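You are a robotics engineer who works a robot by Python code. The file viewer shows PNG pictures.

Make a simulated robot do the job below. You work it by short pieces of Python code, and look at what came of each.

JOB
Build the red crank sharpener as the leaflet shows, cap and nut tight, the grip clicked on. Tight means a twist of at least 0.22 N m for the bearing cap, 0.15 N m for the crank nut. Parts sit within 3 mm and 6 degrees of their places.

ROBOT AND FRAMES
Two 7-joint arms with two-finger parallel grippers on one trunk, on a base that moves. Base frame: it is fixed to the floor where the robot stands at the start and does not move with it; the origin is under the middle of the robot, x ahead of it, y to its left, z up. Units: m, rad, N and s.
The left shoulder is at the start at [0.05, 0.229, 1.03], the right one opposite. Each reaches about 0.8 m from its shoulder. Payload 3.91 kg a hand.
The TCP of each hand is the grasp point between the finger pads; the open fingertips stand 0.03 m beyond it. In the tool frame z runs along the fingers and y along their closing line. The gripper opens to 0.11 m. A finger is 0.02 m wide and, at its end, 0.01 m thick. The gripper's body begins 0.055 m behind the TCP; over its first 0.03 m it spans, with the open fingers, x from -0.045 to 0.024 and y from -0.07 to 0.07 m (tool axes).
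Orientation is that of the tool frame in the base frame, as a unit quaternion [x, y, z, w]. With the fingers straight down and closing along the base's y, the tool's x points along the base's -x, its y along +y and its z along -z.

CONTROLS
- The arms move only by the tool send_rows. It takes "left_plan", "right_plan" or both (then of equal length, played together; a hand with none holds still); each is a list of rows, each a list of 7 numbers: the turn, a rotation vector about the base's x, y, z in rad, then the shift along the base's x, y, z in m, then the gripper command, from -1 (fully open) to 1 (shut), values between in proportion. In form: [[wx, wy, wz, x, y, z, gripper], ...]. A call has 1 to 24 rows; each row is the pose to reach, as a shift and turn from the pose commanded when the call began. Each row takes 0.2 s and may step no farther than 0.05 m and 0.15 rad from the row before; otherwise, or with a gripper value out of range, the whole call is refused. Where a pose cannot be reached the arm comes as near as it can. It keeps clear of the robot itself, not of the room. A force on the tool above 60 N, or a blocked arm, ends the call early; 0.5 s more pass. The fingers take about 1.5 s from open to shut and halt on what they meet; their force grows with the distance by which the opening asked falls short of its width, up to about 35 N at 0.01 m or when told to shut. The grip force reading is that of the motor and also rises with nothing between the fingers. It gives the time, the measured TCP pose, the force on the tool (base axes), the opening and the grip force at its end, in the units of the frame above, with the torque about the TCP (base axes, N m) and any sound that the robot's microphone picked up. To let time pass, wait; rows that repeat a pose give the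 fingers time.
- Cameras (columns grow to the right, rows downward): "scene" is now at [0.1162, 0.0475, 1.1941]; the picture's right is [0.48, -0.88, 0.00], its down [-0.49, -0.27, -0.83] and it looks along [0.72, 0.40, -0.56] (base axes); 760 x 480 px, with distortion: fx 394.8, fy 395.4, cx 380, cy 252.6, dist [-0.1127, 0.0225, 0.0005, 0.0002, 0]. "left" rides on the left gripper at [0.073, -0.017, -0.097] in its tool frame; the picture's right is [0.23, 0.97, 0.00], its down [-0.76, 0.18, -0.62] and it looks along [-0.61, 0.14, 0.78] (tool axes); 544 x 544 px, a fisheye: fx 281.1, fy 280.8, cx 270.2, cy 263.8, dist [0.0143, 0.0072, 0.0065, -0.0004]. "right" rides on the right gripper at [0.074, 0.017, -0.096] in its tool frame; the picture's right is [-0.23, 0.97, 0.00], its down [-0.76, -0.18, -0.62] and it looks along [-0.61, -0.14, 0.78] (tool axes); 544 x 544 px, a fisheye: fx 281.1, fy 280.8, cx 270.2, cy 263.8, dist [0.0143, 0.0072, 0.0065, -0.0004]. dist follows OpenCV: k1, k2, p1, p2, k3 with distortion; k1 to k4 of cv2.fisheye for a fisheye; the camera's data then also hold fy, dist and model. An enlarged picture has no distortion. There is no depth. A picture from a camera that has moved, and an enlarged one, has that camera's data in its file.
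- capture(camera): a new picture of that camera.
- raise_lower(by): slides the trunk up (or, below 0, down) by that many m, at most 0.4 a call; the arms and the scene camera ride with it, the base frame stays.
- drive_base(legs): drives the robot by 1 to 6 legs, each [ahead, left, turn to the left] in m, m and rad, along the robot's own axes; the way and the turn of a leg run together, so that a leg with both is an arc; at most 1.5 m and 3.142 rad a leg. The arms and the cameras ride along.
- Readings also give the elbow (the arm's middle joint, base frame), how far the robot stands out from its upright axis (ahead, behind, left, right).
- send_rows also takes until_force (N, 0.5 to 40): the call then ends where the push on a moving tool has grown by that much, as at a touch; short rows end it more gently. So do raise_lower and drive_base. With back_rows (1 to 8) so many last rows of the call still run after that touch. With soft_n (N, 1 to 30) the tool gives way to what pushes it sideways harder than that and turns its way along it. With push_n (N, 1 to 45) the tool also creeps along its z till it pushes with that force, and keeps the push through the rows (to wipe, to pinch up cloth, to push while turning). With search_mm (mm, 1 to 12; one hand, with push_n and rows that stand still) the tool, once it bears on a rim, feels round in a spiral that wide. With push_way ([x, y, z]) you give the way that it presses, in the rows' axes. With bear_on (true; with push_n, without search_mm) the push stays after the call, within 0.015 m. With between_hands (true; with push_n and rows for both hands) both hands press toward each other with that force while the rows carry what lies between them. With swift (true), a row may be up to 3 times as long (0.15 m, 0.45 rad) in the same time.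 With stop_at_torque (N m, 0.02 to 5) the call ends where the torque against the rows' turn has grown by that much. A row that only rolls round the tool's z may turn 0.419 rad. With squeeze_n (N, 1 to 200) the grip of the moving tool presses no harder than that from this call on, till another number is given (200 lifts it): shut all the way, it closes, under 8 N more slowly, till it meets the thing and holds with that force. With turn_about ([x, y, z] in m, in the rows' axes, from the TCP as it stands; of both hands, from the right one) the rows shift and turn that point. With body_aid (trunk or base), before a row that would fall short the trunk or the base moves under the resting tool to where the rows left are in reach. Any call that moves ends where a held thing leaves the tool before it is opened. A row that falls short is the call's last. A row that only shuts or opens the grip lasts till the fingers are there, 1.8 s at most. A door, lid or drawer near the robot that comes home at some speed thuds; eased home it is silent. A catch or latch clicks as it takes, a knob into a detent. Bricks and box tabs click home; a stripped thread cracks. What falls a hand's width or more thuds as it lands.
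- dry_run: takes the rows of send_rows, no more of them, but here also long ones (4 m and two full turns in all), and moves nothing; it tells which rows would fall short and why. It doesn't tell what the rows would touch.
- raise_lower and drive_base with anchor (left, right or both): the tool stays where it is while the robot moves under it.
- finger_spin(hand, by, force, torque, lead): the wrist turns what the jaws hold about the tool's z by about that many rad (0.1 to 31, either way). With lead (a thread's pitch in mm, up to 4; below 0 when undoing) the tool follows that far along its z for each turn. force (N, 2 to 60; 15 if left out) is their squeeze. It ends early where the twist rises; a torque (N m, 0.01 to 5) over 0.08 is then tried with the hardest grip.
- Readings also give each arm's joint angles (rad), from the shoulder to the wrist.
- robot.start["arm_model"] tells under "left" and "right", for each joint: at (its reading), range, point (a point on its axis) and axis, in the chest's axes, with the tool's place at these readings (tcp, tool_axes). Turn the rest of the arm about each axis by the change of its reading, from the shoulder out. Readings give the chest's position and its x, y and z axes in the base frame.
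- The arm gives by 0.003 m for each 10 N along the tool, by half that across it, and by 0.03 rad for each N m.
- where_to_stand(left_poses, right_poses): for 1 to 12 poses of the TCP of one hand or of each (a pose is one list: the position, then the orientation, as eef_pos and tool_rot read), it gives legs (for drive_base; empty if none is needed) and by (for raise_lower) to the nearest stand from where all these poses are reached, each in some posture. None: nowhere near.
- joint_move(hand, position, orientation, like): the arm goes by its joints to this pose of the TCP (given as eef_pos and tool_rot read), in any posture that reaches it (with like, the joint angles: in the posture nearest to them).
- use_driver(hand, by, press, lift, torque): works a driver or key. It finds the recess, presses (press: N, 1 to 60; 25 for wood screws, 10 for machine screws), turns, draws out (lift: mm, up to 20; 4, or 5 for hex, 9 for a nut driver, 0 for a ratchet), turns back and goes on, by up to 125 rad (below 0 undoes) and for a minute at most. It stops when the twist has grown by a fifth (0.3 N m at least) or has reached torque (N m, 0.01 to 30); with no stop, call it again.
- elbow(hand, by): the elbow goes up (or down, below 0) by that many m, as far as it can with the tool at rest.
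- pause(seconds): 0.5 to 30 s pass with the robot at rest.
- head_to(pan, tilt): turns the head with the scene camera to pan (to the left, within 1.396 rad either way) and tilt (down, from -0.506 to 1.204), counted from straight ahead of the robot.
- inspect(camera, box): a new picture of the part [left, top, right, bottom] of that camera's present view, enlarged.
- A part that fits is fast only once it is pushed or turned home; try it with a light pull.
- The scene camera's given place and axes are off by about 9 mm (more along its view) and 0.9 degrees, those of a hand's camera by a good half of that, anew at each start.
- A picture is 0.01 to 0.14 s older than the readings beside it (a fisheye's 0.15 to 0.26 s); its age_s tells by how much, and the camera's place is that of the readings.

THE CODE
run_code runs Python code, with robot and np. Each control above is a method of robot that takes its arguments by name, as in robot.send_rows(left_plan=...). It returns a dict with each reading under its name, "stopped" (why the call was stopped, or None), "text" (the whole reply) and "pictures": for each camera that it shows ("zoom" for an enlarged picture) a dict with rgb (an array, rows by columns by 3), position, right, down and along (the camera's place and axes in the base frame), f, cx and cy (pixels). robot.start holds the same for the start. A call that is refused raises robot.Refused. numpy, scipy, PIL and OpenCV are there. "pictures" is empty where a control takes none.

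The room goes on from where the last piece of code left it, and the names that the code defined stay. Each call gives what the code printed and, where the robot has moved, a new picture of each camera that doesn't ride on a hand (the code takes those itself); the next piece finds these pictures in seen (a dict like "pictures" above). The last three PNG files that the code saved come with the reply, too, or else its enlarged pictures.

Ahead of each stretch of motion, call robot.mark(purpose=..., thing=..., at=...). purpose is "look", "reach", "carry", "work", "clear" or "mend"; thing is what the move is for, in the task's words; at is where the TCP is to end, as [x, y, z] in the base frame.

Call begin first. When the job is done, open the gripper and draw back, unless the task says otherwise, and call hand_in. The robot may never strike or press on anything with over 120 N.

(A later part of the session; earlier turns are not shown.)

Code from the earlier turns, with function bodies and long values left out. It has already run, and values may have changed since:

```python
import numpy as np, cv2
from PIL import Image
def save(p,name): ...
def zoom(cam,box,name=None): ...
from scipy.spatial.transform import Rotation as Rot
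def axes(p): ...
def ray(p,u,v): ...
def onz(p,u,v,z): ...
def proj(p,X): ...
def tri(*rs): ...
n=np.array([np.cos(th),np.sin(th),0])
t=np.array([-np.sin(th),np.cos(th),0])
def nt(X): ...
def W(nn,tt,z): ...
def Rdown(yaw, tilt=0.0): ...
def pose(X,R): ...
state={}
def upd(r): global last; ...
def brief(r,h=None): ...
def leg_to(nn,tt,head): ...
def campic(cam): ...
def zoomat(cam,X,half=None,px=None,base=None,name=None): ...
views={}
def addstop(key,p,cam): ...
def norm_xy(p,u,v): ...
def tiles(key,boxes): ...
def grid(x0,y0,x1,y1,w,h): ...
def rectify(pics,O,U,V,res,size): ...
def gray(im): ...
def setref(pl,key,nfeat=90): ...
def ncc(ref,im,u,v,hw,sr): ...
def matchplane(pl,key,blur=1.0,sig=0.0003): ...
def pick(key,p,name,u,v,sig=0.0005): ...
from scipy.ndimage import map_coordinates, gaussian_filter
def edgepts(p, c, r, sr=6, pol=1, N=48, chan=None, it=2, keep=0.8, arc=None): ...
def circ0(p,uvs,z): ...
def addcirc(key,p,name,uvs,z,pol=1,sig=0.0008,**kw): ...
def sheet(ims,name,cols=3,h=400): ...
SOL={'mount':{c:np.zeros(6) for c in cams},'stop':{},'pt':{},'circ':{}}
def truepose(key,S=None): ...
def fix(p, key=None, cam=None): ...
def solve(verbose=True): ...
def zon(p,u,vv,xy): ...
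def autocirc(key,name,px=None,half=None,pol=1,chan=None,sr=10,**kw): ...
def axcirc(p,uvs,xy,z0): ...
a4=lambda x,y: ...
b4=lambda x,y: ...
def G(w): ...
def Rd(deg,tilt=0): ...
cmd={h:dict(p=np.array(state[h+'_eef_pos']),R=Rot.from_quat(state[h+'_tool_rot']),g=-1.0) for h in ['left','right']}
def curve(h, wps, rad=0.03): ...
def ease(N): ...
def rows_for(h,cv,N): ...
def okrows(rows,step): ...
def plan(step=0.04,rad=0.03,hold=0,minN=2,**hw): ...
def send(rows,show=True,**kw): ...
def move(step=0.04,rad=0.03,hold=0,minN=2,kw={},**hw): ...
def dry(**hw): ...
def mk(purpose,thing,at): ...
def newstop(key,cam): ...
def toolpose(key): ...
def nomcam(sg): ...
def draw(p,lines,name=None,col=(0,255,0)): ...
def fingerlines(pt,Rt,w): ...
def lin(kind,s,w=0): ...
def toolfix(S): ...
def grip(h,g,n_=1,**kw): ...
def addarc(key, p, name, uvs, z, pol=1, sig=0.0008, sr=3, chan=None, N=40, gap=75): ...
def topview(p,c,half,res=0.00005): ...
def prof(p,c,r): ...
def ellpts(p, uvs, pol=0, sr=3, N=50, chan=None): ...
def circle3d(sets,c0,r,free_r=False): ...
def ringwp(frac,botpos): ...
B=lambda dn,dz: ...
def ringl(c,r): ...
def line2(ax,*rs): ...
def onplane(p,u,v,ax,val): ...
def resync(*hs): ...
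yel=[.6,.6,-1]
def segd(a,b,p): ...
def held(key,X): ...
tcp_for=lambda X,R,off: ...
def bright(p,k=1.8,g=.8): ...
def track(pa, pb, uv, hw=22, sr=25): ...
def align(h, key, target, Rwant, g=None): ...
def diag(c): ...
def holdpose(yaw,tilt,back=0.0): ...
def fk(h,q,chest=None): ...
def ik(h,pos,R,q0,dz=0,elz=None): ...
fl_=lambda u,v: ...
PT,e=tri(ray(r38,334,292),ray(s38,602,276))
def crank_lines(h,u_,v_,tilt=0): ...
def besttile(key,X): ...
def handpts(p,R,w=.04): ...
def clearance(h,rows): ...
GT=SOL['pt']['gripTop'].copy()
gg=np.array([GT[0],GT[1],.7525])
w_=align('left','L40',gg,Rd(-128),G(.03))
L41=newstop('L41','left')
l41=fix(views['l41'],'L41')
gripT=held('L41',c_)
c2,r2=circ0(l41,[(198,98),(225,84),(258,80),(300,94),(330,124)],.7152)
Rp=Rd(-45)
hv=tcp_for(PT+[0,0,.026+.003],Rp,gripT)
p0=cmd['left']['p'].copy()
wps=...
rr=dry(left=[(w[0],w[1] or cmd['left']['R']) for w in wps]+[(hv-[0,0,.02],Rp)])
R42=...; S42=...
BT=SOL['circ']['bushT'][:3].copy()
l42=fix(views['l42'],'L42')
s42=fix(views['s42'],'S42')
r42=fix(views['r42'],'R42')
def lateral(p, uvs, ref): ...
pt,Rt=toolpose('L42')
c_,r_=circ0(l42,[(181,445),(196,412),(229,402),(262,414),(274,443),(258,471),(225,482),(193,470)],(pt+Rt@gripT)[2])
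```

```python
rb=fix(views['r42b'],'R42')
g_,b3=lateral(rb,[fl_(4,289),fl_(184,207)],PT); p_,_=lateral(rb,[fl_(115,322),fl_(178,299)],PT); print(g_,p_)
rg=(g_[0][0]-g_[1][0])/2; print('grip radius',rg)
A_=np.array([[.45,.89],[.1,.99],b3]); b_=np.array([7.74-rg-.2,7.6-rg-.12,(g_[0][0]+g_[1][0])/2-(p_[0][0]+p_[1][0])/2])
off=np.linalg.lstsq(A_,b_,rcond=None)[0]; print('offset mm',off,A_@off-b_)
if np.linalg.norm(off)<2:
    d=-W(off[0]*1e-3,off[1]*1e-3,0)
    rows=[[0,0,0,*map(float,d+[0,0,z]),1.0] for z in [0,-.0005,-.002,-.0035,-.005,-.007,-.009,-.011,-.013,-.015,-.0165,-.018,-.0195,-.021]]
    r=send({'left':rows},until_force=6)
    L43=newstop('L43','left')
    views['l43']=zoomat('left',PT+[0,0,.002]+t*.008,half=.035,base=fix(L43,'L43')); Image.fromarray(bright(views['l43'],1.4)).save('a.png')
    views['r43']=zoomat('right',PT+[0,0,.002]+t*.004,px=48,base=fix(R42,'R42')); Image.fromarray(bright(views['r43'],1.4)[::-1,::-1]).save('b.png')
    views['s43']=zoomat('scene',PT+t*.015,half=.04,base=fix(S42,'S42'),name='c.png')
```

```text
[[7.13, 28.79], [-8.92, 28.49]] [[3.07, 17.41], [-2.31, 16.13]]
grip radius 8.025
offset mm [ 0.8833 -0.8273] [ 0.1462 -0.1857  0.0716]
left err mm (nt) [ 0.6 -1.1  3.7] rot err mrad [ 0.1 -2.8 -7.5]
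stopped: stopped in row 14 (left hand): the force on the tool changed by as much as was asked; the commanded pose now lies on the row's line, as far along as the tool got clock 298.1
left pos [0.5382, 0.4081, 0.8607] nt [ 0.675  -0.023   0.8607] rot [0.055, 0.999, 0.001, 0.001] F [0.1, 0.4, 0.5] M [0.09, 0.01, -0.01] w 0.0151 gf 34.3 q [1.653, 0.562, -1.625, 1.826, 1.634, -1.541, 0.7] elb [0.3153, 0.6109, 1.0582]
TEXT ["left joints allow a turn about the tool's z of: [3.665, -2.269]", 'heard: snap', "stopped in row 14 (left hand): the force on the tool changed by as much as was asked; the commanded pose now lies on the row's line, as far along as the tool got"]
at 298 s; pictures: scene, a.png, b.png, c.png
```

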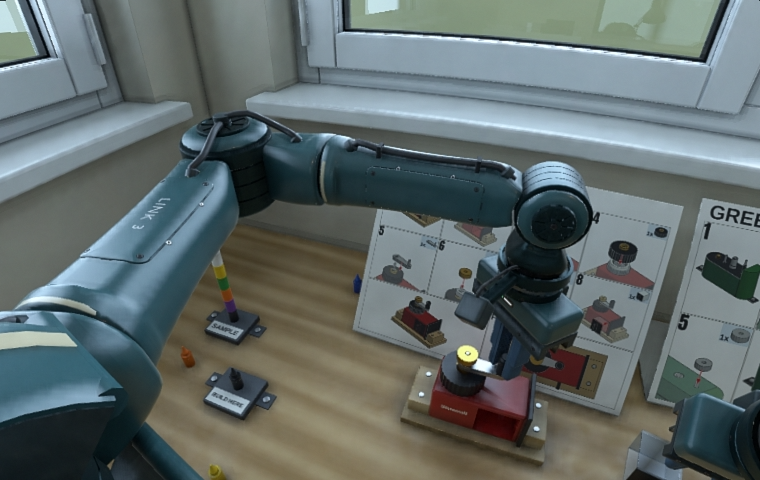

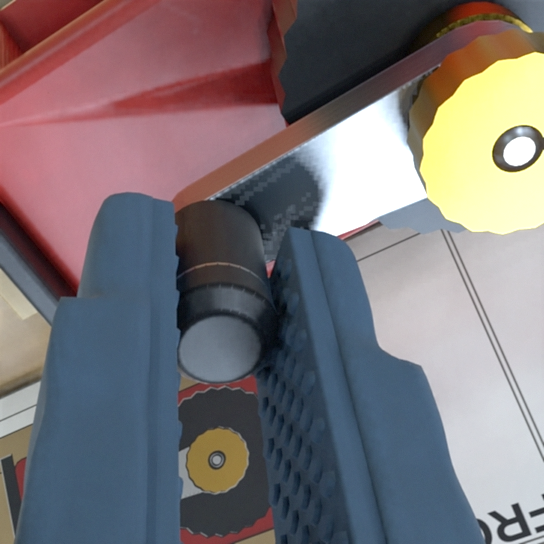

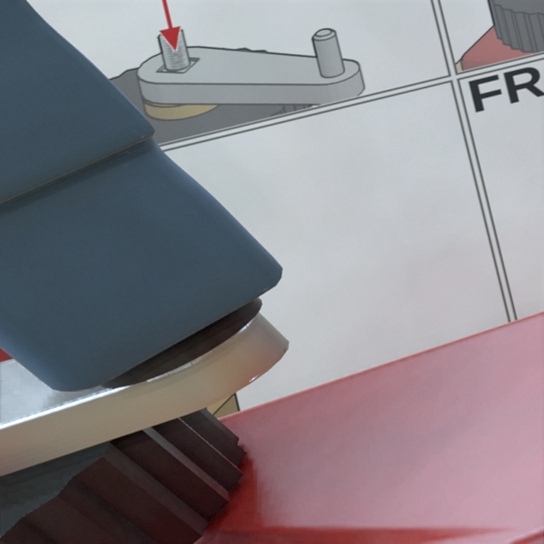

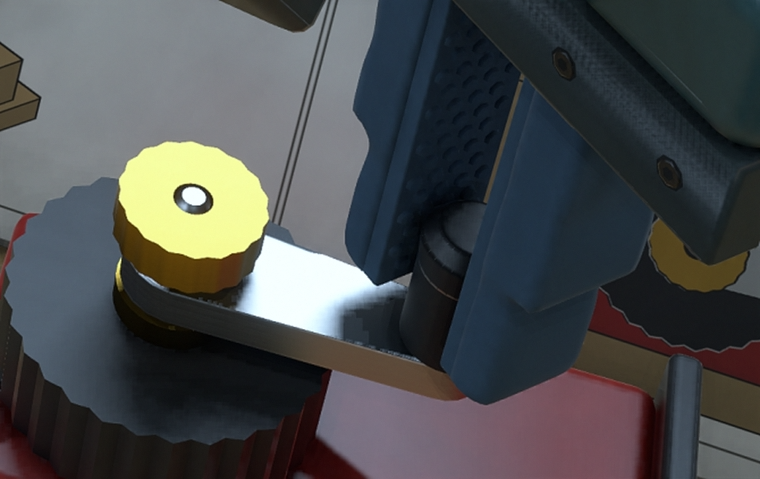

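```python
mk('work','grip',cmd['left']['p'])
z0=state['left_eef_pos'][2]
rows=[[0,0,0,0,0,float(z),1.0] for z in np.arange(1,8)*.001]
r=send({'left':rows},until_force=3); print('rose mm',(r['left_eef_pos'][2]-z0)*1e3)
views['r44']=zoomat('right',PT+[0,0,.002]+t*.004,px=48,base=fix(R42,'R42')); Image.fromarray(bright(views['r44'],1.4)[::-1,::-1]).save('b.png')
views['s44']=zoomat('scene',PT+t*.015,half=.04,base=fix(S42,'S42'),name='c.png')
```

```text
left err mm (nt) [-0.6  0.5 -3.6] rot err mrad [-5.6 -0.3 -5.5]
stopped: stopped in row 5 (left hand): the force on the tool changed by as much as was asked; the commanded pose now lies on the row's line, as far along as the tool got clock 299.6
left pos [0.5374, 0.4081, 0.8641] nt [ 0.6744 -0.0225  0.8641] rot [0.054, 0.999, -0.002, 0.002] F [1.1, 0.2, -1.4] M [-0.01, -0.02, 0.0] w 0.0151 gf 35.1 q [1.655, 0.565, -1.621, 1.827, 1.635, -1.543, 0.696] elb [0.3157, 0.6093, 1.0603]
TEXT ["left joints allow a turn about the tool's z of: [3.665, -2.269]", "stopped in row 5 (left hand): the force on the tool changed by as much as was asked; the commanded pose now lies on the row's line, as far along as the tool got"]
rose mm 3.3999999999999586
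at 300 s; pictures: scene, b.png, c.png
```

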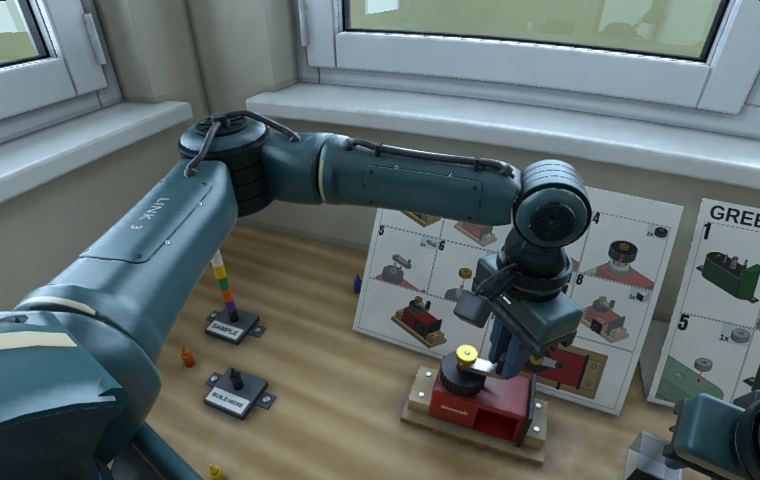

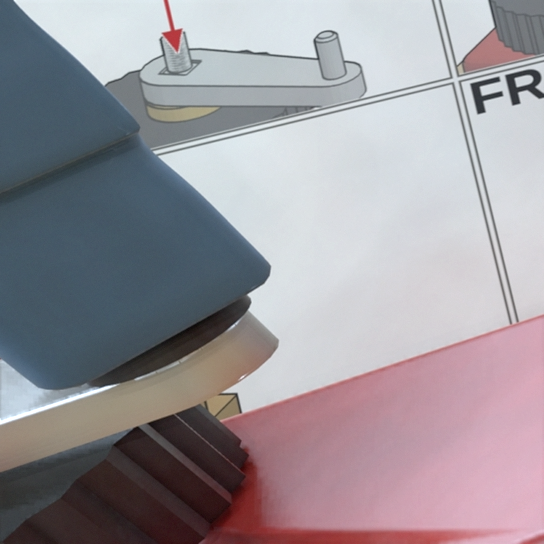

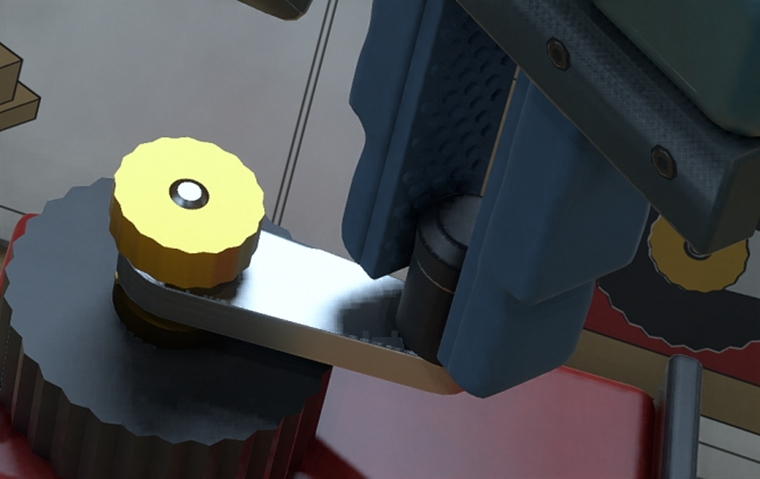

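```python
L44=newstop('L44','left')
tipn=BT+[0,0,.025]
views['l44t']=zoomat('left',tipn,px=20,base=fix(L44,'L44'))
def tipphase(p,uv,z,r0=.002,sr=5,show=None):
    c=onz(p,*uv,z); pts,c,r,e=edgepts(p,c,r0,sr=sr,pol=1,N=180,it=3,keep=1.3)
    P=np.array([onz(p,u,v,z) for u,v in pts])-c; a_=np.arctan2(P@t,P@n); rr=np.linalg.norm(P[:,:2],axis=1); out=[]
    for k in (8,10,12,14,16,18,20,24,32):
        M=np.c_[np.ones_like(a_),np.cos(a_),np.sin(a_),np.cos(2*a_),np.sin(2*a_),np.cos(k*a_),np.sin(k*a_)]; x=np.linalg.lstsq(M,rr,rcond=None)[0]
        out.append((k,round(np.hypot(x[5],x[6])*1e6,1),round(np.degrees(np.arctan2(x[6],x[5]))/k,1)))
    print('r',round(r,5),len(pts),out)
def brightspot(p):
    g=gaussian_filter(p['rgb'].min(2).astype(float),6); v,u=np.unravel_index(g.argmax(),g.shape); return u,v
for v_,k in [('l24b','L24'),('l18b','L18'),('l19b','L19')]:
    p=fix(views[v_],k); uv=proj(p,SOL['pt']['tip18'])[0]
    m=(p['rgb'].min(2)>0.9*p['rgb'][int(uv[1]),int(uv[0])].min()).astype(np.uint8); m=cv2.morphologyEx(m,cv2.MORPH_OPEN,np.ones((9,9),np.uint8)); nl,lab,st,cen=cv2.connectedComponentsWithStats(m); uv=cen[lab[int(uv[1]),int(uv[0])]]
    print(v_,uv); tipphase(p,uv,SOL['pt']['tip18'][2])
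save(views['l44t'],'a.png'); save(views['l24b'],'b.png')
```

```text
l24b [267.7979 446.0258]
r 0.00198 180 [(8, np.float64(0.6), np.float64(-11.7)), (10, np.float64(1.6), np.float64(-7.4)), (12, np.float64(1.1), np.float64(-10.1)), (14, np.float64(0.8), np.float64(-9.0)), (16, np.float64(13.6), np.float64(-0.2)), (18, np.float64(0.5), np.float64(7.5)), (20, np.float64(1.9), np.float64(3.4)), (24, np.float64(2.0), np.float64(-4.6)), (32, np.float64(1.9), np.float64(0.1))]
l18b [254.2956 416.8724]
r 0.00198 180 [(8, np.float64(2.2), np.float64(-9.0)), (10, np.float64(2.1), np.float64(-13.1)), (12, np.float64(2.1), np.float64(5.1)), (14, np.float64(2.3), np.float64(2.1)), (16, np.float64(12.8), np.float64(-0.3)), (18, np.float64(3.3), np.float64(-0.8)), (20, np.float64(3.1), np.float64(-3.1)), (24, np.float64(0.8), np.float64(3.1)), (32, np.float64(1.2), np.float64(-2.0))]
l19b [246.0347 408.9048]
r 0.00198 178 [(8, np.float64(5.0), np.float64(-13.4)), (10, np.float64(4.6), np.float64(-13.1)), (12, np.float64(1.5), np.float64(-8.0)), (14, np.float64(3.3), np.float64(1.6)), (16, np.float64(14.6), np.float64(-0.1)), (18, np.float64(1.3), np.float64(-3.8)), (20, np.float64(1.2), np.float64(4.8)), (24, np.float64(1.6), np.float64(5.1)), (32, np.float64(0.5), np.float64(2.4))]
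at 300 s; pictures: a.png, b.png
```

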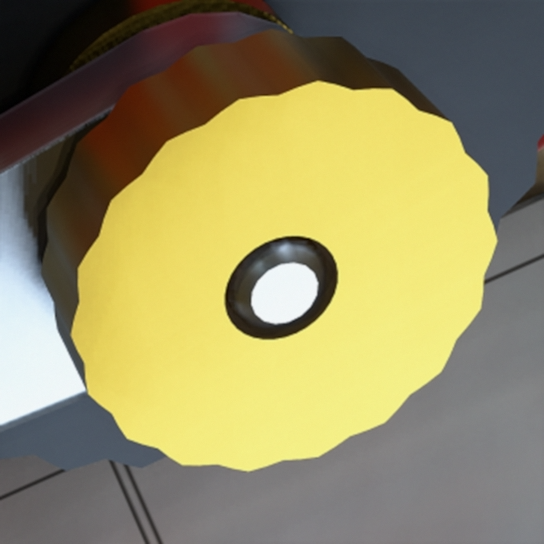

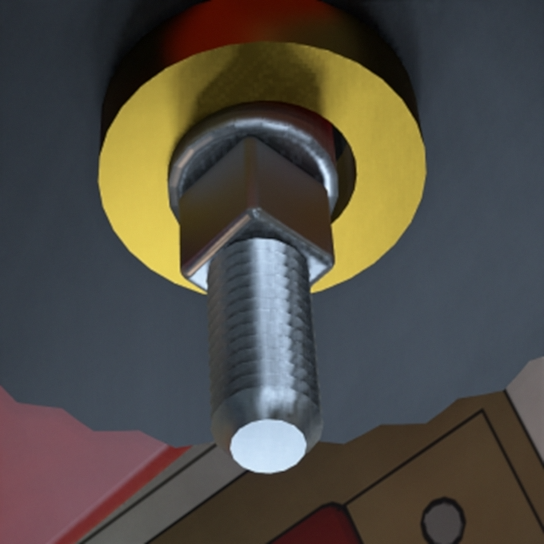

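```python
p=fix(views['l44t'],'L44'); tipphase(p,(285,293),BT[2]+.025)
for i in range(2):
    q=zoomat('left',tipn,px=14+8*i,base=fix(L44,'L44')); pq=fix(q,'L44'); tipphase(pq,proj(pq,onz(p,285,293,BT[2]+.025))[0],BT[2]+.025)
def nutphase(p,c,z,r0=.0121):
    pts,c,r,e=edgepts(p,np.r_[c[:2],z],r0,sr=14,pol=1,N=360,it=1,keep=1.3,chan=yel)
    P=np.array([onz(p,u,v,z) for u,v in pts])-c; a_=np.arctan2(P@t,P@n); rr=np.linalg.norm(P[:,:2],axis=1); out=[]
    for k in (16,18,20):
        M=np.c_[np.ones_like(a_),np.cos(a_),np.sin(a_),np.cos(2*a_),np.sin(2*a_),np.cos(k*a_),np.sin(k*a_)]; x=np.linalg.lstsq(M,rr,rcond=None)[0]
        out.append((k,round(np.hypot(x[5],x[6])*1e6,1),round(np.degrees(np.arctan2(x[6],x[5]))/k,2)))
    print('nut',round(r,4),out)
tc=onz(p,281,287,BT[2]+.024); nutphase(p,tc,BT[2]+.024)
pt,Rt=toolpose('L44'); gb=pt+Rt@(gripT+[0,0,.026]); d=gb-tc; print('crank heading',np.degrees(np.arctan2(d@t,d@n)),'grip',nt(gb-BT)*1e3,'tip',nt(tc-BT)*1e3)
l43=fix(views['l43'],'L43'); z=BT[2]+.0095
e1=[onz(l43,*q,z) for q in [(215,200),(400,93)]]; e2=[onz(l43,*q,z) for q in [(340,238),(432,200)]]
for e in(e1,e2): d=e[0]-e[1]; print('edge',np.degrees(np.arctan2(d@t,d@n)))
```

```text
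r 0.00199 180 [(8, np.float64(1.8), np.float64(-6.2)), (10, np.float64(1.7), np.float64(-9.4)), (12, np.float64(1.3), np.float64(-14.6)), (14, np.float64(0.7), np.float64(7.4)), (16, np.float64(13.0), np.float64(10.1)), (18, np.float64(0.5), np.float64(2.5)), (20, np.float64(0.2), np.float64(-4.3)), (24, np.float64(1.0), np.float64(-5.3)), (32, np.float64(2.3), np.float64(-0.7))]
r 0.00199 180 [(8, np.float64(2.7), np.float64(-19.4)), (10, np.float64(0.8), np.float64(-9.3)), (12, np.float64(1.1), np.float64(13.8)), (14, np.float64(2.0), np.float64(6.5)), (16, np.float64(13.0), np.float64(9.7)), (18, np.float64(1.7), np.float64(9.1)), (20, np.float64(0.9), np.float64(5.4)), (24, np.float64(1.2), np.float64(-1.8)), (32, np.float64(1.6), np.float64(-1.4))]
r 0.00199 180 [(8, np.float64(1.8), np.float64(6.9)), (10, np.float64(1.0), np.float64(14.9)), (12, np.float64(0.0), np.float64(7.3)), (14, np.float64(2.9), np.float64(7.6)), (16, np.float64(11.7), np.float64(10.0)), (18, np.float64(0.7), np.float64(-4.5)), (20, np.float64(0.8), np.float64(4.4)), (24, np.float64(0.4), np.float64(0.7)), (32, np.float64(1.9), np.float64(-1.6))]
nut 0.0126 [(16, np.float64(6.7), np.float64(9.5)), (18, np.float64(200.9), np.float64(-8.37)), (20, np.float64(6.3), np.float64(6.31))]
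crank heading -93.7447010532487 grip [ -1.1682 -43.854   13.9169] tip [ 1.7565  0.8304 24.    ]
edge -88.9866364324094
edge -95.76920973526902
at 300 s; pictures: 796_zoom.png, 797_zoom.png
```

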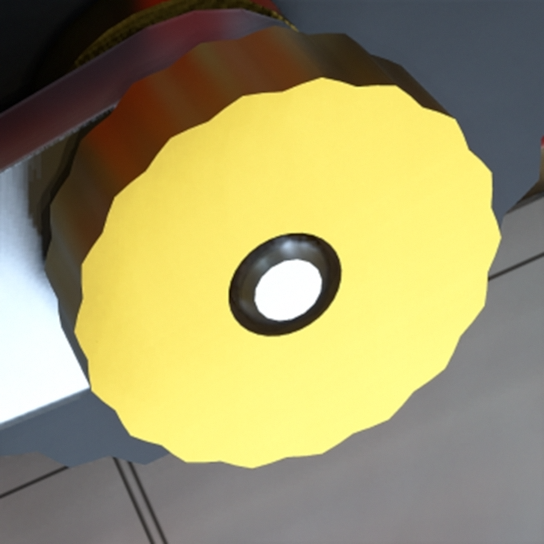

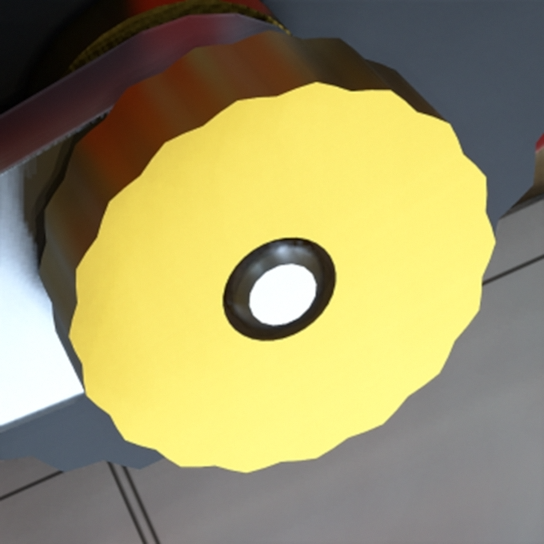

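```python
def about(h,c,deg,dz=0,dp=0):
    Q=Rot.from_euler('z',np.radians(deg)); return (c+Q.apply(cmd[h]['p']+dp-c)+[0,0,dz],Q*cmd[h]['R'],None)
AX=BT.copy()
wps=[about('left',AX,0,-.0028,W(.0003,-.0008,0)),about('left',AX,6,-.0028,W(.0003,-.0008,0)),about('left',AX,12.5,-.0028,W(.0003,-.0008,0))]
mk('work','crank',wps[-1][0])
r=move(left=wps,step=0.01,rad=0.001,hold=2,kw=dict(until_force=10))
def readshaft(key):
    P=newstop(key,'left'); q=zoomat('left',BT+[0,0,.023],px=22,base=fix(P,key)); p=fix(q,key); views[key]=q
    uv=proj(p,BT+[0,0,.023])[0]; g=gaussian_filter(p['rgb'].min(2).astype(float),9); g[:int(uv[1])-60]=0; g[int(uv[1])+60:]=0; g[:,:int(uv[0])-60]=0; g[:,int(uv[0])+60:]=0
    v,u=np.unravel_index(g.argmax(),g.shape); m=(p['rgb'].min(2)>.85*g.max()).astype(np.uint8); nl,lab,st,cen=cv2.connectedComponentsWithStats(m); uv=cen[lab[v,u]]
    tipphase(p,uv,BT[2]+.023); tc=onz(p,*uv,BT[2]+.023); nutphase(p,tc,BT[2]+.0222)
    pt,Rt=toolpose(key); gb=pt+Rt@(gripT+[0,0,.026]); d=gb-tc; print('crank heading',np.degrees(np.arctan2(d@t,d@n)),'grip',nt(gb-BT)*1e3,'tip',nt(tc-BT)*1e3); return q
save(readshaft('L45'),'a.png')
views['s45']=zoomat('scene',PT+t*.015,half=.04,base=fix(S42,'S42'),name='c.png')
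```

```text
left err mm (nt) [-0.4  0.4 -0.1] rot err mrad [ 2.8  0.5 -1.5]
stopped: None clock 302.0
left pos [0.545, 0.4145, 0.8612] nt [ 0.6844 -0.0223  0.8612] rot [-0.057, 0.998, 0.001, -0.001] F [-2.5, 0.8, 2.8] M [0.08, 0.11, 0.0] w 0.0151 gf 34.6 q [1.648, 0.553, -1.623, 1.784, 1.634, -1.548, 0.887] elb [0.3186, 0.6076, 1.057]
TEXT ["left joints allow a turn about the tool's z of: [3.84, -2.094]"]
r 0.002 180 [(8, np.float64(1.4), np.float64(-11.6)), (10, np.float64(1.2), np.float64(3.6)), (12, np.float64(1.0), np.float64(8.9)), (14, np.float64(1.4), np.float64(9.2)), (16, np.float64(11.5), np.float64(0.0)), (18, np.float64(0.4), np.float64(5.4)), (20, np.float64(1.2), np.float64(4.8)), (24, np.float64(1.1), np.float64(3.7)), (32, np.float64(0.4), np.float64(-1.2))]
nut 0.0126 [(16, np.float64(4.9), np.float64(4.6)), (18, np.float64(201.0), np.float64(4.04)), (20, np.float64(3.7), np.float64(-7.38))]
crank heading -80.8991761712644 grip [  8.1222 -44.8657  11.2063] tip [ 1.0574 -0.7626 23.    ]
at 302 s; pictures: scene, a.png, c.png
```

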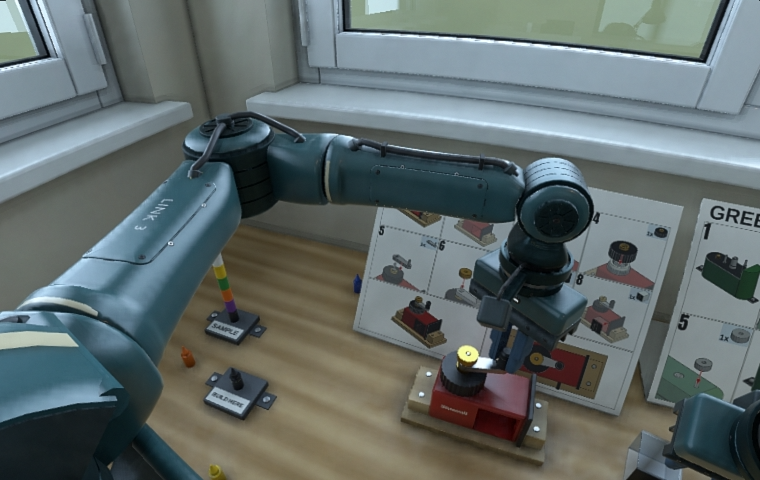

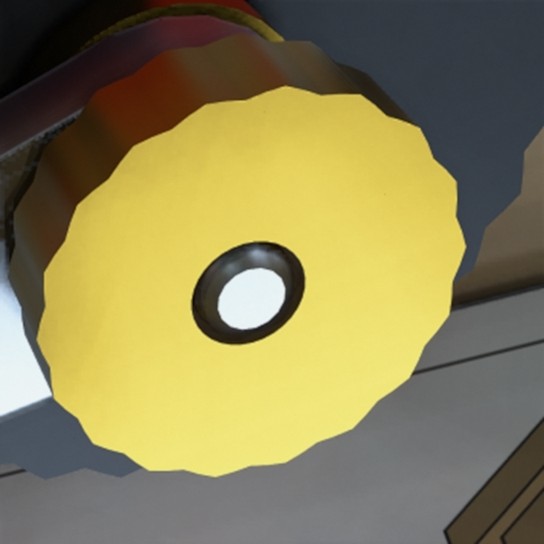

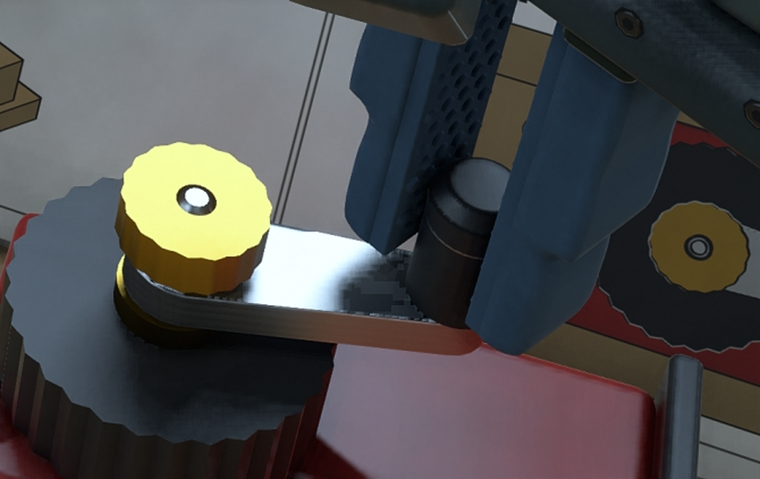

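```python
wps=[about('left',AX,-4.5),about('left',AX,-9.1)]
mk('work','crank',wps[-1][0])
r=move(left=wps,step=0.01,rad=0.001,hold=2,kw=dict(until_force=10))
save(readshaft('L46'),'a.png')
views['s46']=zoomat('scene',PT+t*.015,half=.04,base=fix(S42,'S42'),name='c.png')
```

```text
left err mm (nt) [ 0.7 -0.5 -1.7] rot err mrad [ 0.2 -2.8 -0.8]
stopped: None clock 304.0
left pos [0.541, 0.4094, 0.8596] nt [ 0.678  -0.0238  0.8596] rot [0.022, 1.0, 0.001, 0.001] F [0.2, 1.4, 2.3] M [0.18, 0.02, -0.02] w 0.0151 gf 34.9 q [1.642, 0.559, -1.614, 1.815, 1.625, -1.55, 0.756] elb [0.3165, 0.6116, 1.0569]
TEXT ["left joints allow a turn about the tool's z of: [3.665, -2.269]"]
r 0.00198 180 [(8, np.float64(1.4), np.float64(-18.1)), (10, np.float64(0.6), np.float64(-16.2)), (12, np.float64(2.1), np.float64(-11.4)), (14, np.float64(1.0), np.float64(-10.1)), (16, np.float64(13.2), np.float64(-9.2)), (18, np.float64(0.4), np.float64(-5.3)), (20, np.float64(1.5), np.float64(7.7)), (24, np.float64(1.3), np.float64(-4.5)), (32, np.float64(2.1), np.float64(1.6))]
nut 0.0125 [(16, np.float64(5.4), np.float64(-2.74)), (18, np.float64(199.1), np.float64(-5.04)), (20, np.float64(7.3), np.float64(0.03))]
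crank heading -89.08086804636353 grip [  1.279  -45.5758   9.9805] tip [ 0.5651 -1.0776 23.    ]
at 304 s; pictures: scene, a.png, c.png
```

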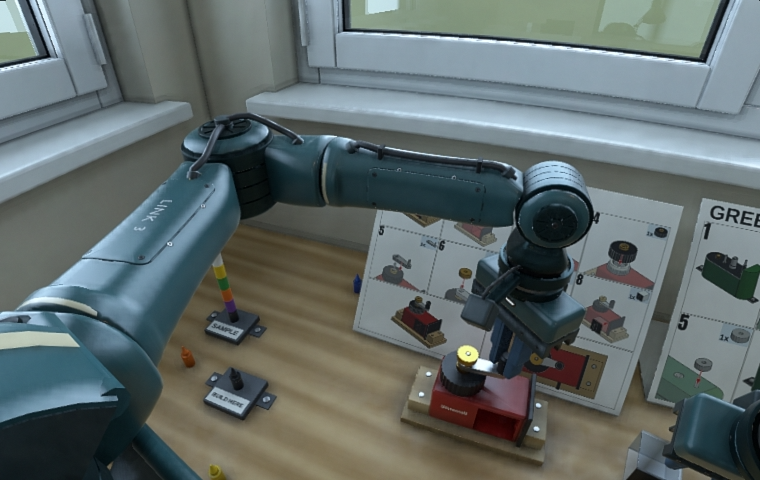

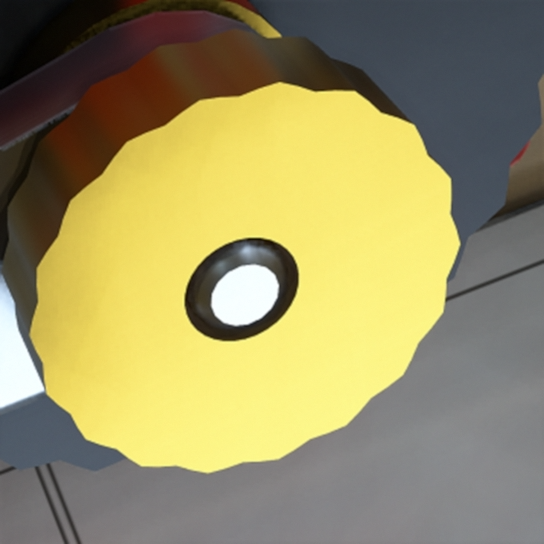

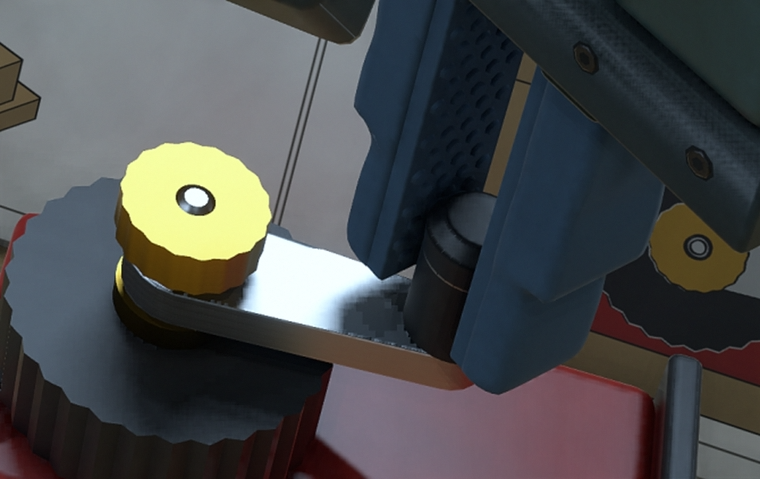

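```python
GP=BT+W(0,-.0455,.0245)          # middle of the grip at its wanted place
def sidepose(yaw,tilt,back=0):
    R=Rd(yaw,tilt); return GP-R.apply([0,0,.023+back]),R
NP=BT+W(.0004,-.0006,0); NP[2]=BT[2]+.022-.0065+.03
pl0=cmd['left']['p']
for yaw,tilt in [(80,65),(70,65),(60,60)]:
    print(yaw,tilt,nt(sidepose(yaw,tilt)[0]))
    dry(left=[(pl0+[0,0,.032],cmd['left']['R']),(NP+[0,0,.03],Rd(-90)),(NP,Rd(-90)),(NP,Rd(-80))],right=[(W(.62,-.17,.88),Rd(30,45)),sidepose(yaw,tilt,.05),sidepose(yaw,tilt),sidepose(yaw,tilt)])
    q,e,er,pts=ik('right',*sidepose(yaw,tilt),np.array(state['right_joint angles'])); print(q.round(2),nt(pts[3]).round(3),nt(pts[5]).round(3))
```

```text
80 65 [ 0.6735 -0.0435  0.8475]
every row is in reach
[ 1.77  0.38 -2.19  1.7  -2.78 -0.37 -1.99] [ 0.487 -0.417  1.084] [ 0.644 -0.213  0.928]
70 65 [ 0.67   -0.0425  0.8475]
every row is in reach
[ 1.72  0.45 -2.1   1.84 -2.64 -0.1  -2.11] [ 0.478 -0.435  1.068] [ 0.611 -0.204  0.928]
60 60 [ 0.6672 -0.0402  0.8493]
every row is in reach
[ 1.66  0.48 -1.98  1.95 -2.45  0.23 -2.24] [ 0.475 -0.44   1.055] [ 0.585 -0.183  0.944]
at 304 s; pictures: scene
```

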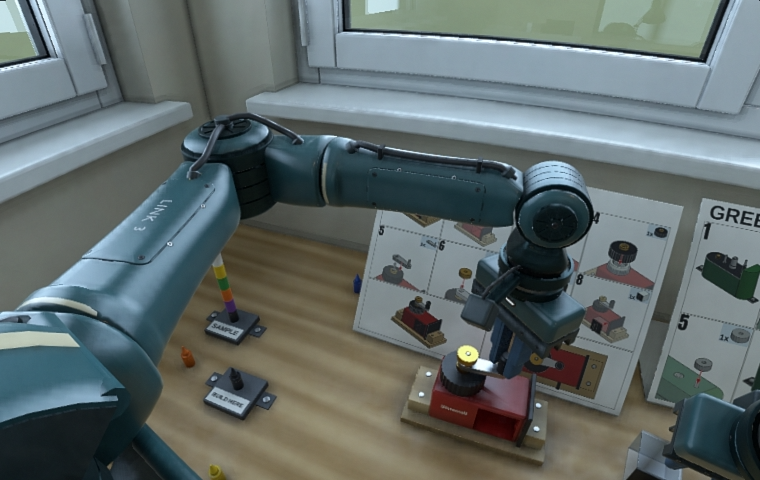

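```python
GP=BT+W(0,-.0455,.0265)
mk('mend','crank',NP)
r=grip('left',G(.03)); pl0=cmd['left']['p'].copy()
sp,sR=sidepose(62,58,.04)
r=move(left=[(pl0+[0,0,.034],None,G(.03)),(NP+[0,0,.03],Rd(-80),G(.038)),(NP+[0,0,.016],Rd(-90),G(.038))],
       right=[(W(.61,-.17,.885),Rd(20,40),G(.03)),(sp,sR,G(.03))],rad=0.012,step=0.035,hold=2)
print('elbows',nt(np.array(r['left_elbow'])),nt(np.array(r['right_elbow'])))
L47=newstop('L47','left'); R47=newstop('R47','right'); S47=newstop('S47','scene')
views['l47']=zoomat('left',BT+W(0,-.015,.023),half=.04,base=fix(L47,'L47'),name='a.png')
views['r47']=zoomat('right',GP+W(0,.01,0),half=.04,base=fix(R47,'R47')); Image.fromarray(bright(views['r47'],1.4)).save('b.png')
views['s47']=zoomat('scene',PT+t*.01,half=.055,base=fix(S47,'S47'),name='c.png')
```

```text
left err mm (nt) [ 0.4 -0.5 -1.7] rot err mrad [-0.  -0.  -4.8]
stopped: None clock 304.6
left pos [0.541, 0.4093, 0.8592] nt [ 0.678  -0.0239  0.8592] rot [0.024, 1.0, 0.0, 0.0] F [0.0, 0.2, 0.2] M [0.06, -0.02, -0.02] w 0.0303 gf 0.1 q [1.642, 0.557, -1.614, 1.813, 1.628, -1.552, 0.752] elb [0.3205, 0.6084, 1.0562]
TEXT ["left joints allow a turn about the tool's z of: [3.665, -2.269]"]
left err mm (nt) [0.4 0.5 0.2] rot err mrad [-4.5  0.1 -0.9]
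right err mm (nt) [-0.4 -0.8  0.3] rot err mrad [ 0.  -1.4 -2.1]
stopped: None clock 307.9
left pos [0.5118, 0.4452, 0.875] nt [0.678  0.0224 0.875 ] rot [0.43, 0.903, -0.001, 0.002] F [0.4, -0.8, 0.9] M [-0.03, 0.0, 0.0] w 0.0381 gf 0.1 q [1.644, 0.705, -1.578, 1.902, 1.639, -1.588, -0.145] elb [0.279, 0.6324, 1.0576]
stopped: None clock 307.9
right pos [0.5503, 0.3562, 0.8734] nt [ 0.6517 -0.0709  0.8734] rot [0.675, -0.556, -0.374, -0.309] F [0.2, 1.1, -0.5] M [-0.03, -0.03, 0.0] w 0.0306 gf 0.1 q [1.693, 0.604, -1.93, 2.026, -1.936, 0.269, -2.772] elb [0.6455, -0.0808, 1.0633]
TEXT ["left joints allow a turn about the tool's z of: [2.793, -3.142]", "right joints allow a turn about the tool's z of: [6.283, -1.222]"]
elbows [0.6155 0.3145 1.0576] [ 0.4498 -0.47    1.0633]
at 308 s; pictures: scene, a.png, b.png, c.png
```

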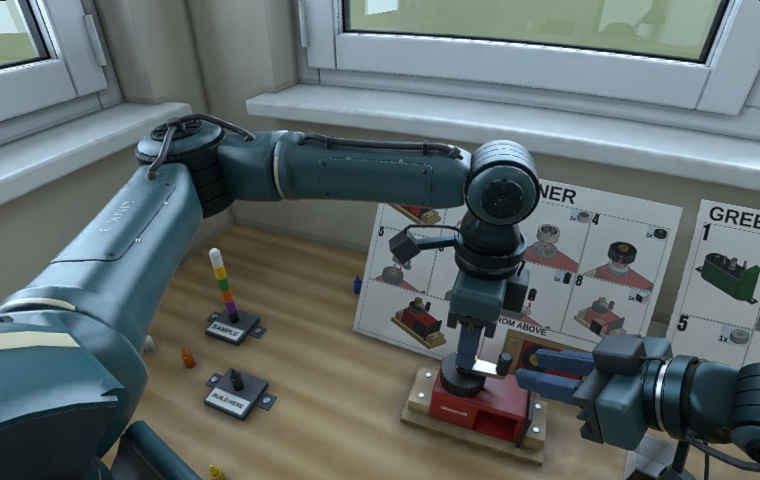

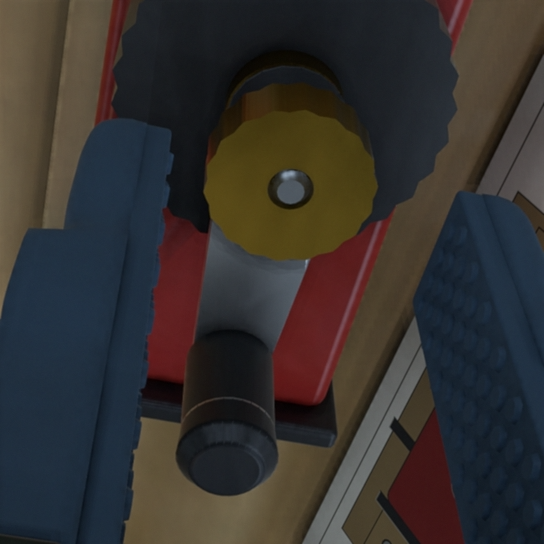

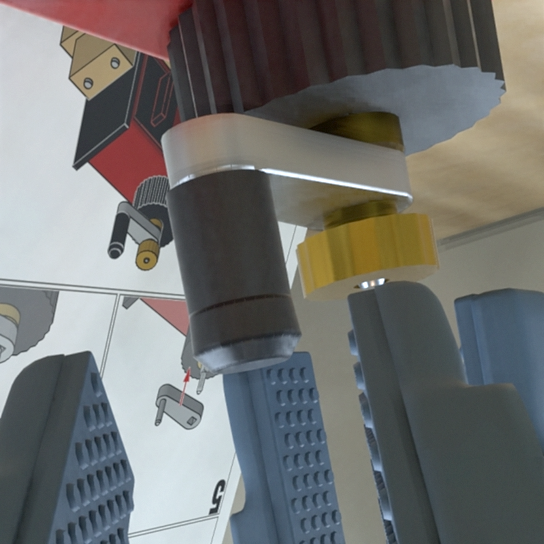

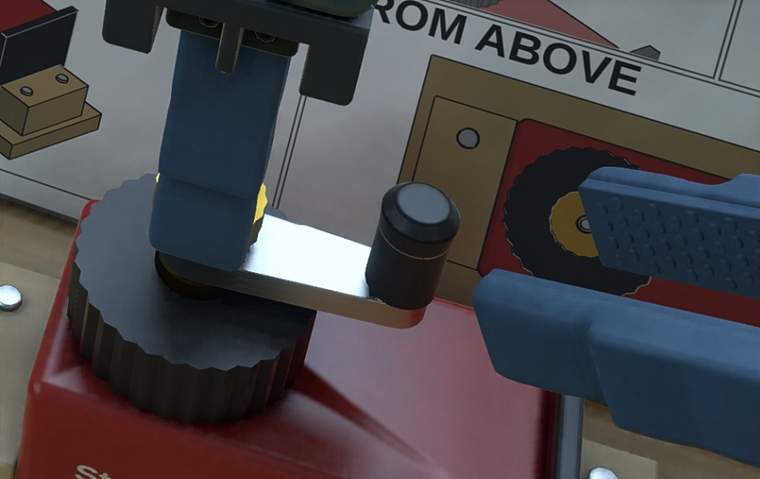

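```python
print('NP',nt(NP),'AX',nt(AX),'GP',nt(GP))
for h in cmd: print(h, nt(cmd[h][0]) if isinstance(cmd[h],(list,tuple)) else cmd[h])
```

```text
NP [0.6775 0.022  0.8588] AX [0.6771 0.0226 0.8133] GP [ 0.6771 -0.0229  0.8398]
left {'p': array([0.5118, 0.4447, 0.8748]), 'R': Rotation.from_matrix(array([[-0.631 ,  0.7758,  0.    ],
                            [ 0.7758,  0.631 , -0.    ],
                            [-0.    , -0.    , -1.    ]])), 'g': 0.3090909090909091}
right {'p': array([0.5501, 0.3568, 0.8732]), 'R': Rotation.from_matrix(array([[ 0.1022, -0.9812, -0.1636],
                            [-0.52  , -0.1929,  0.8321],
                            [-0.848 , -0.    , -0.5299]])), 'g': 0.4545454545454546}
at 308 s; pictures: none, as the robot has not moved
```

```python
pr,Rr=sidepose(62,58)
al=align('left','L47',NP,Rd(-90),G(0.026)); ar=align('right','R47',pr,Rr,G(0.024))
print(nt(al[0]),nt(ar[0]), nt(pr))
dry(left=[al[:2]],right=[ar[:2]])
print(state['left_eef_pos'],state['right_eef_pos'])
print([k for k in state])
```

```text
[0.6775 0.021  0.8596] [ 0.668  -0.0401  0.8521] [ 0.668  -0.0402  0.8519]
every row is in reach
[0.5118, 0.4452, 0.875] [0.5503, 0.3562, 0.8734]
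['stopped', 'clock', 'left_eef_pos', 'left_tool_rot', 'left_ft_force', 'left_moment', 'left_gripper_width', 'left_gripper_force', 'left_joint angles', 'left_elbow', 'right_eef_pos', 'right_tool_rot', 'right_ft_force', 'right_moment', 'right_gripper_width', 'right_gripper_force', 'right_joint angles', 'right_elbow', 'trunk travel left (down, up)', 'robot x, y, heading', 'stands out', 'chest position', 'chest axes', 'head pan, tilt', 'arm_model', 'left_mean force', 'right_mean force', "left joints allow a turn about the tool's z of", "right joints allow a turn about the tool's z of", 'stopped in row 11 (right hand)', 'stopped in row 6 (left hand)', 'stopped in row 7 (left hand)', 'stopped in row 11 (left hand)', 'stopped in row 5 (left hand)', 'the left tool went since the first touch', 'fingers rolled', 'strokes', 'stopped in row 9 (left hand)', 'stopped in row 4 (right hand)', 'heard', 'stopped in row 14 (left hand)']
at 308 s; pictures: scene
```

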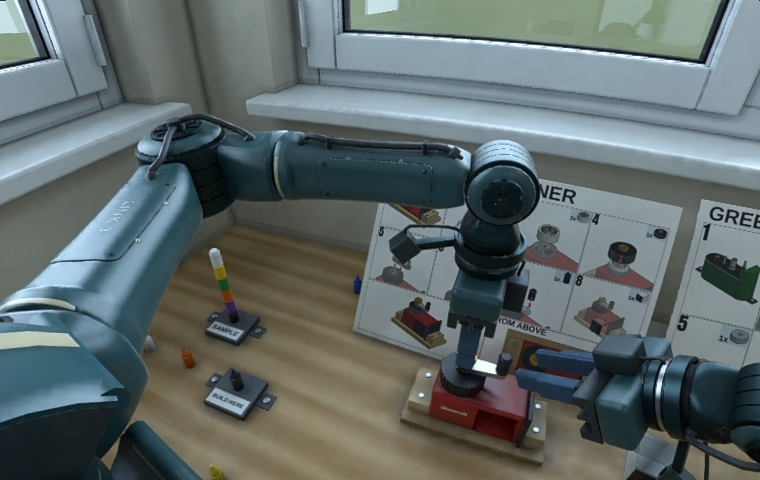

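```python
save(views['l47'],'a.png') if False else None
from PIL import Image
Image.fromarray(views['l47']['rgb']).save('a.png'); Image.fromarray(views['r47']['rgb']).save('b.png')
```

```text
at 308 s; pictures: a.png, b.png
```

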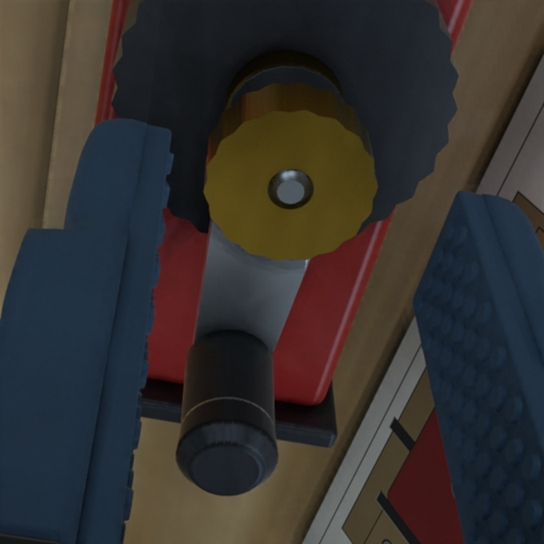

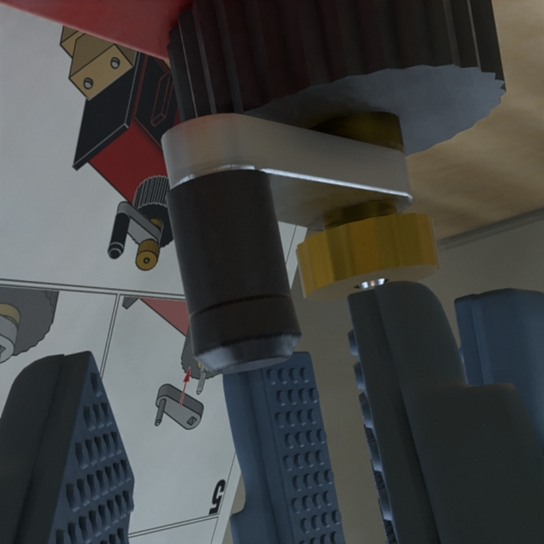

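```python
al=(al[0],al[1],G(0.033)); ar=(ar[0],ar[1],G(0.026))
mk('reach','crank nut and crank grip',NP)
r=move(left=[al],right=[ar],step=0.008,hold=2,kw=dict(until_force=8))
PL=newstop('L48','left'); PR=newstop('R48','right')
q=zoomat('left',BT+[0,0,.02],px=90,base=fix(PL,'L48')); Image.fromarray(bright(q)).save('a.png')
q=zoomat('right',GP,px=80,base=fix(PR,'R48')); Image.fromarray(bright(q)).save('b.png')
```

```text
left err mm (nt) [ 0.1 -0.4 -0. ] rot err mrad [-3.2 -3.2 -2.1]
right err mm (nt) [-0.6  0.3  0.3] rot err mrad [ 3.  -0.4  2.5]
stopped: None clock 310.3
left pos [0.5126, 0.4435, 0.8596] nt [0.6775 0.0206 0.8596] rot [0.43, 0.903, 0.003, 0.001] F [0.6, -0.5, -0.6] M [-0.03, 0.0, -0.01] w 0.0334 gf 0.1 q [1.621, 0.7, -1.592, 1.909, 1.606, -1.569, -0.134] elb [0.2785, 0.6335, 1.052]
stopped: None clock 310.3
right pos [0.5429, 0.3903, 0.8524] nt [ 0.6675 -0.0398  0.8524] rot [0.676, -0.554, -0.375, -0.307] F [-0.2, 0.1, -0.4] M [-0.02, 0.0, 0.01] w 0.0264 gf 0.1 q [1.614, 0.49, -1.897, 1.929, -2.035, 0.283, -2.695] elb [0.6492, -0.0445, 1.0427]
TEXT ["left joints allow a turn about the tool's z of: [2.793, -3.142]", "right joints allow a turn about the tool's z of: [6.283, -1.222]"]
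at 310 s; pictures: scene, a.png, b.png
```

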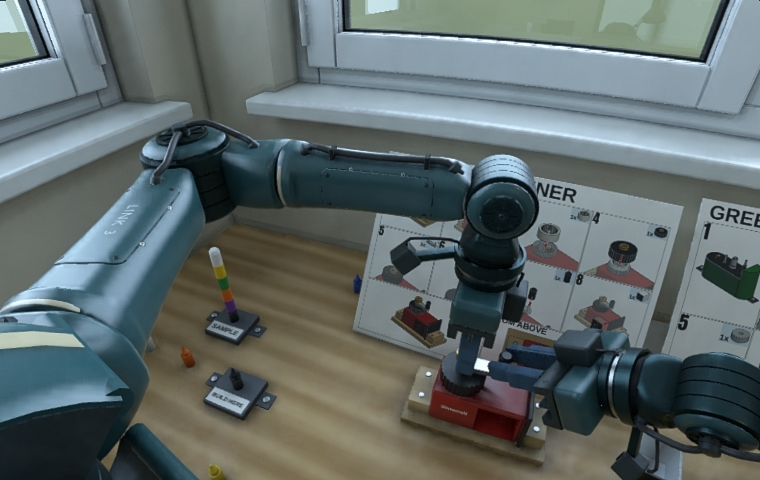

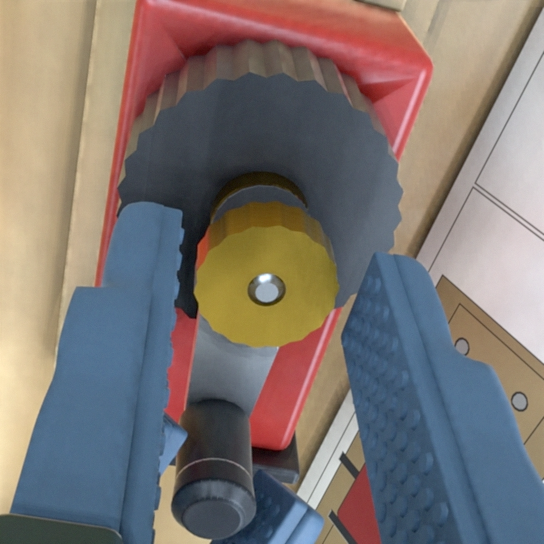

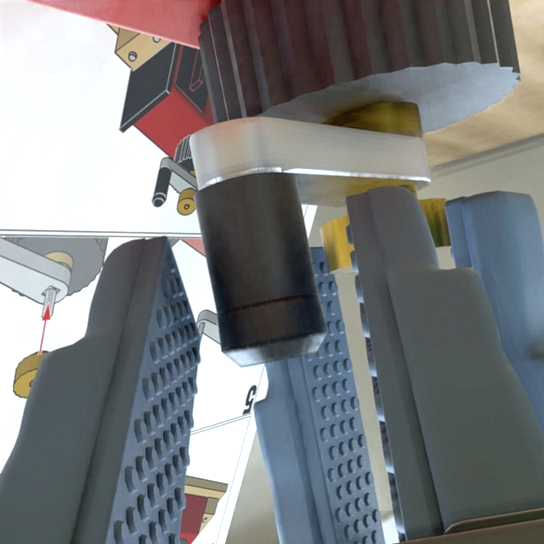

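```python
mk('work','crank nut and crank grip',NP)
r=send({'left':[[0,0,0,0,0,0,G(0.0195)]]*3,'right':[[0,0,0,0,0,0,G(0.0135)]]*3})
q=readshaft('L49')
PR=newstop('R49','right')
Image.fromarray(bright(zoomat('left',BT+[0,0,.02],px=90))).save('a.png')
q=zoomat('right',GP,px=80,base=fix(PR,'R49')); Image.fromarray(bright(q)).save('b.png')
```

```text
left err mm (nt) [-0.  -0.2 -0. ] rot err mrad [-4.  -1.4 -0.3]
right err mm (nt) [-0.2 -0.6 -0.9] rot err mrad [1.1 0.2 0.6]
stopped: None clock 311.3
left pos [0.5125, 0.4435, 0.8596] nt [0.6774 0.0207 0.8596] rot [0.429, 0.903, 0.002, 0.001] F [-0.7, 1.8, 0.6] M [-0.04, -0.01, 0.04] w 0.0241 gf 15.7 q [1.621, 0.702, -1.592, 1.909, 1.607, -1.569, -0.134] elb [0.2785, 0.6335, 1.052]
stopped: None clock 311.3
right pos [0.5436, 0.3898, 0.8513] nt [ 0.6677 -0.0406  0.8513] rot [0.676, -0.555, -0.374, -0.307] F [0.2, -1.2, 0.2] M [-0.03, 0.0, 0.01] w 0.0156 gf 7.7 q [1.616, 0.489, -1.901, 1.925, -2.032, 0.281, -2.698] elb [0.6492, -0.0445, 1.0427]
TEXT ["left joints allow a turn about the tool's z of: [2.793, -3.142]", "right joints allow a turn about the tool's z of: [6.283, -1.222]"]
r 0.00184 180 [(8, np.float64(11.2), np.float64(1.9)), (10, np.float64(28.4), np.float64(6.4)), (12, np.float64(34.4), np.float64(-9.3)), (14, np.float64(11.3), np.float64(-5.7)), (16, np.float64(52.2), np.float64(1.4)), (18, np.float64(36.9), np.float64(-6.3)), (20, np.float64(23.4), np.float64(-5.2)), (24, np.float64(34.3), np.float64(2.9)), (32, np.float64(26.6), np.float64(1.5))]
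nut 0.0124 [(16, np.float64(57.1), np.float64(-2.19)), (18, np.float64(32.3), np.float64(-8.03)), (20, np.float64(136.2), np.float64(7.7))]
crank heading -72.63210797246322 grip [ 0.5972 -0.4935  9.6961] tip [-0.5255  3.096  23.    ]
at 311 s; pictures: scene, a.png, b.png
```

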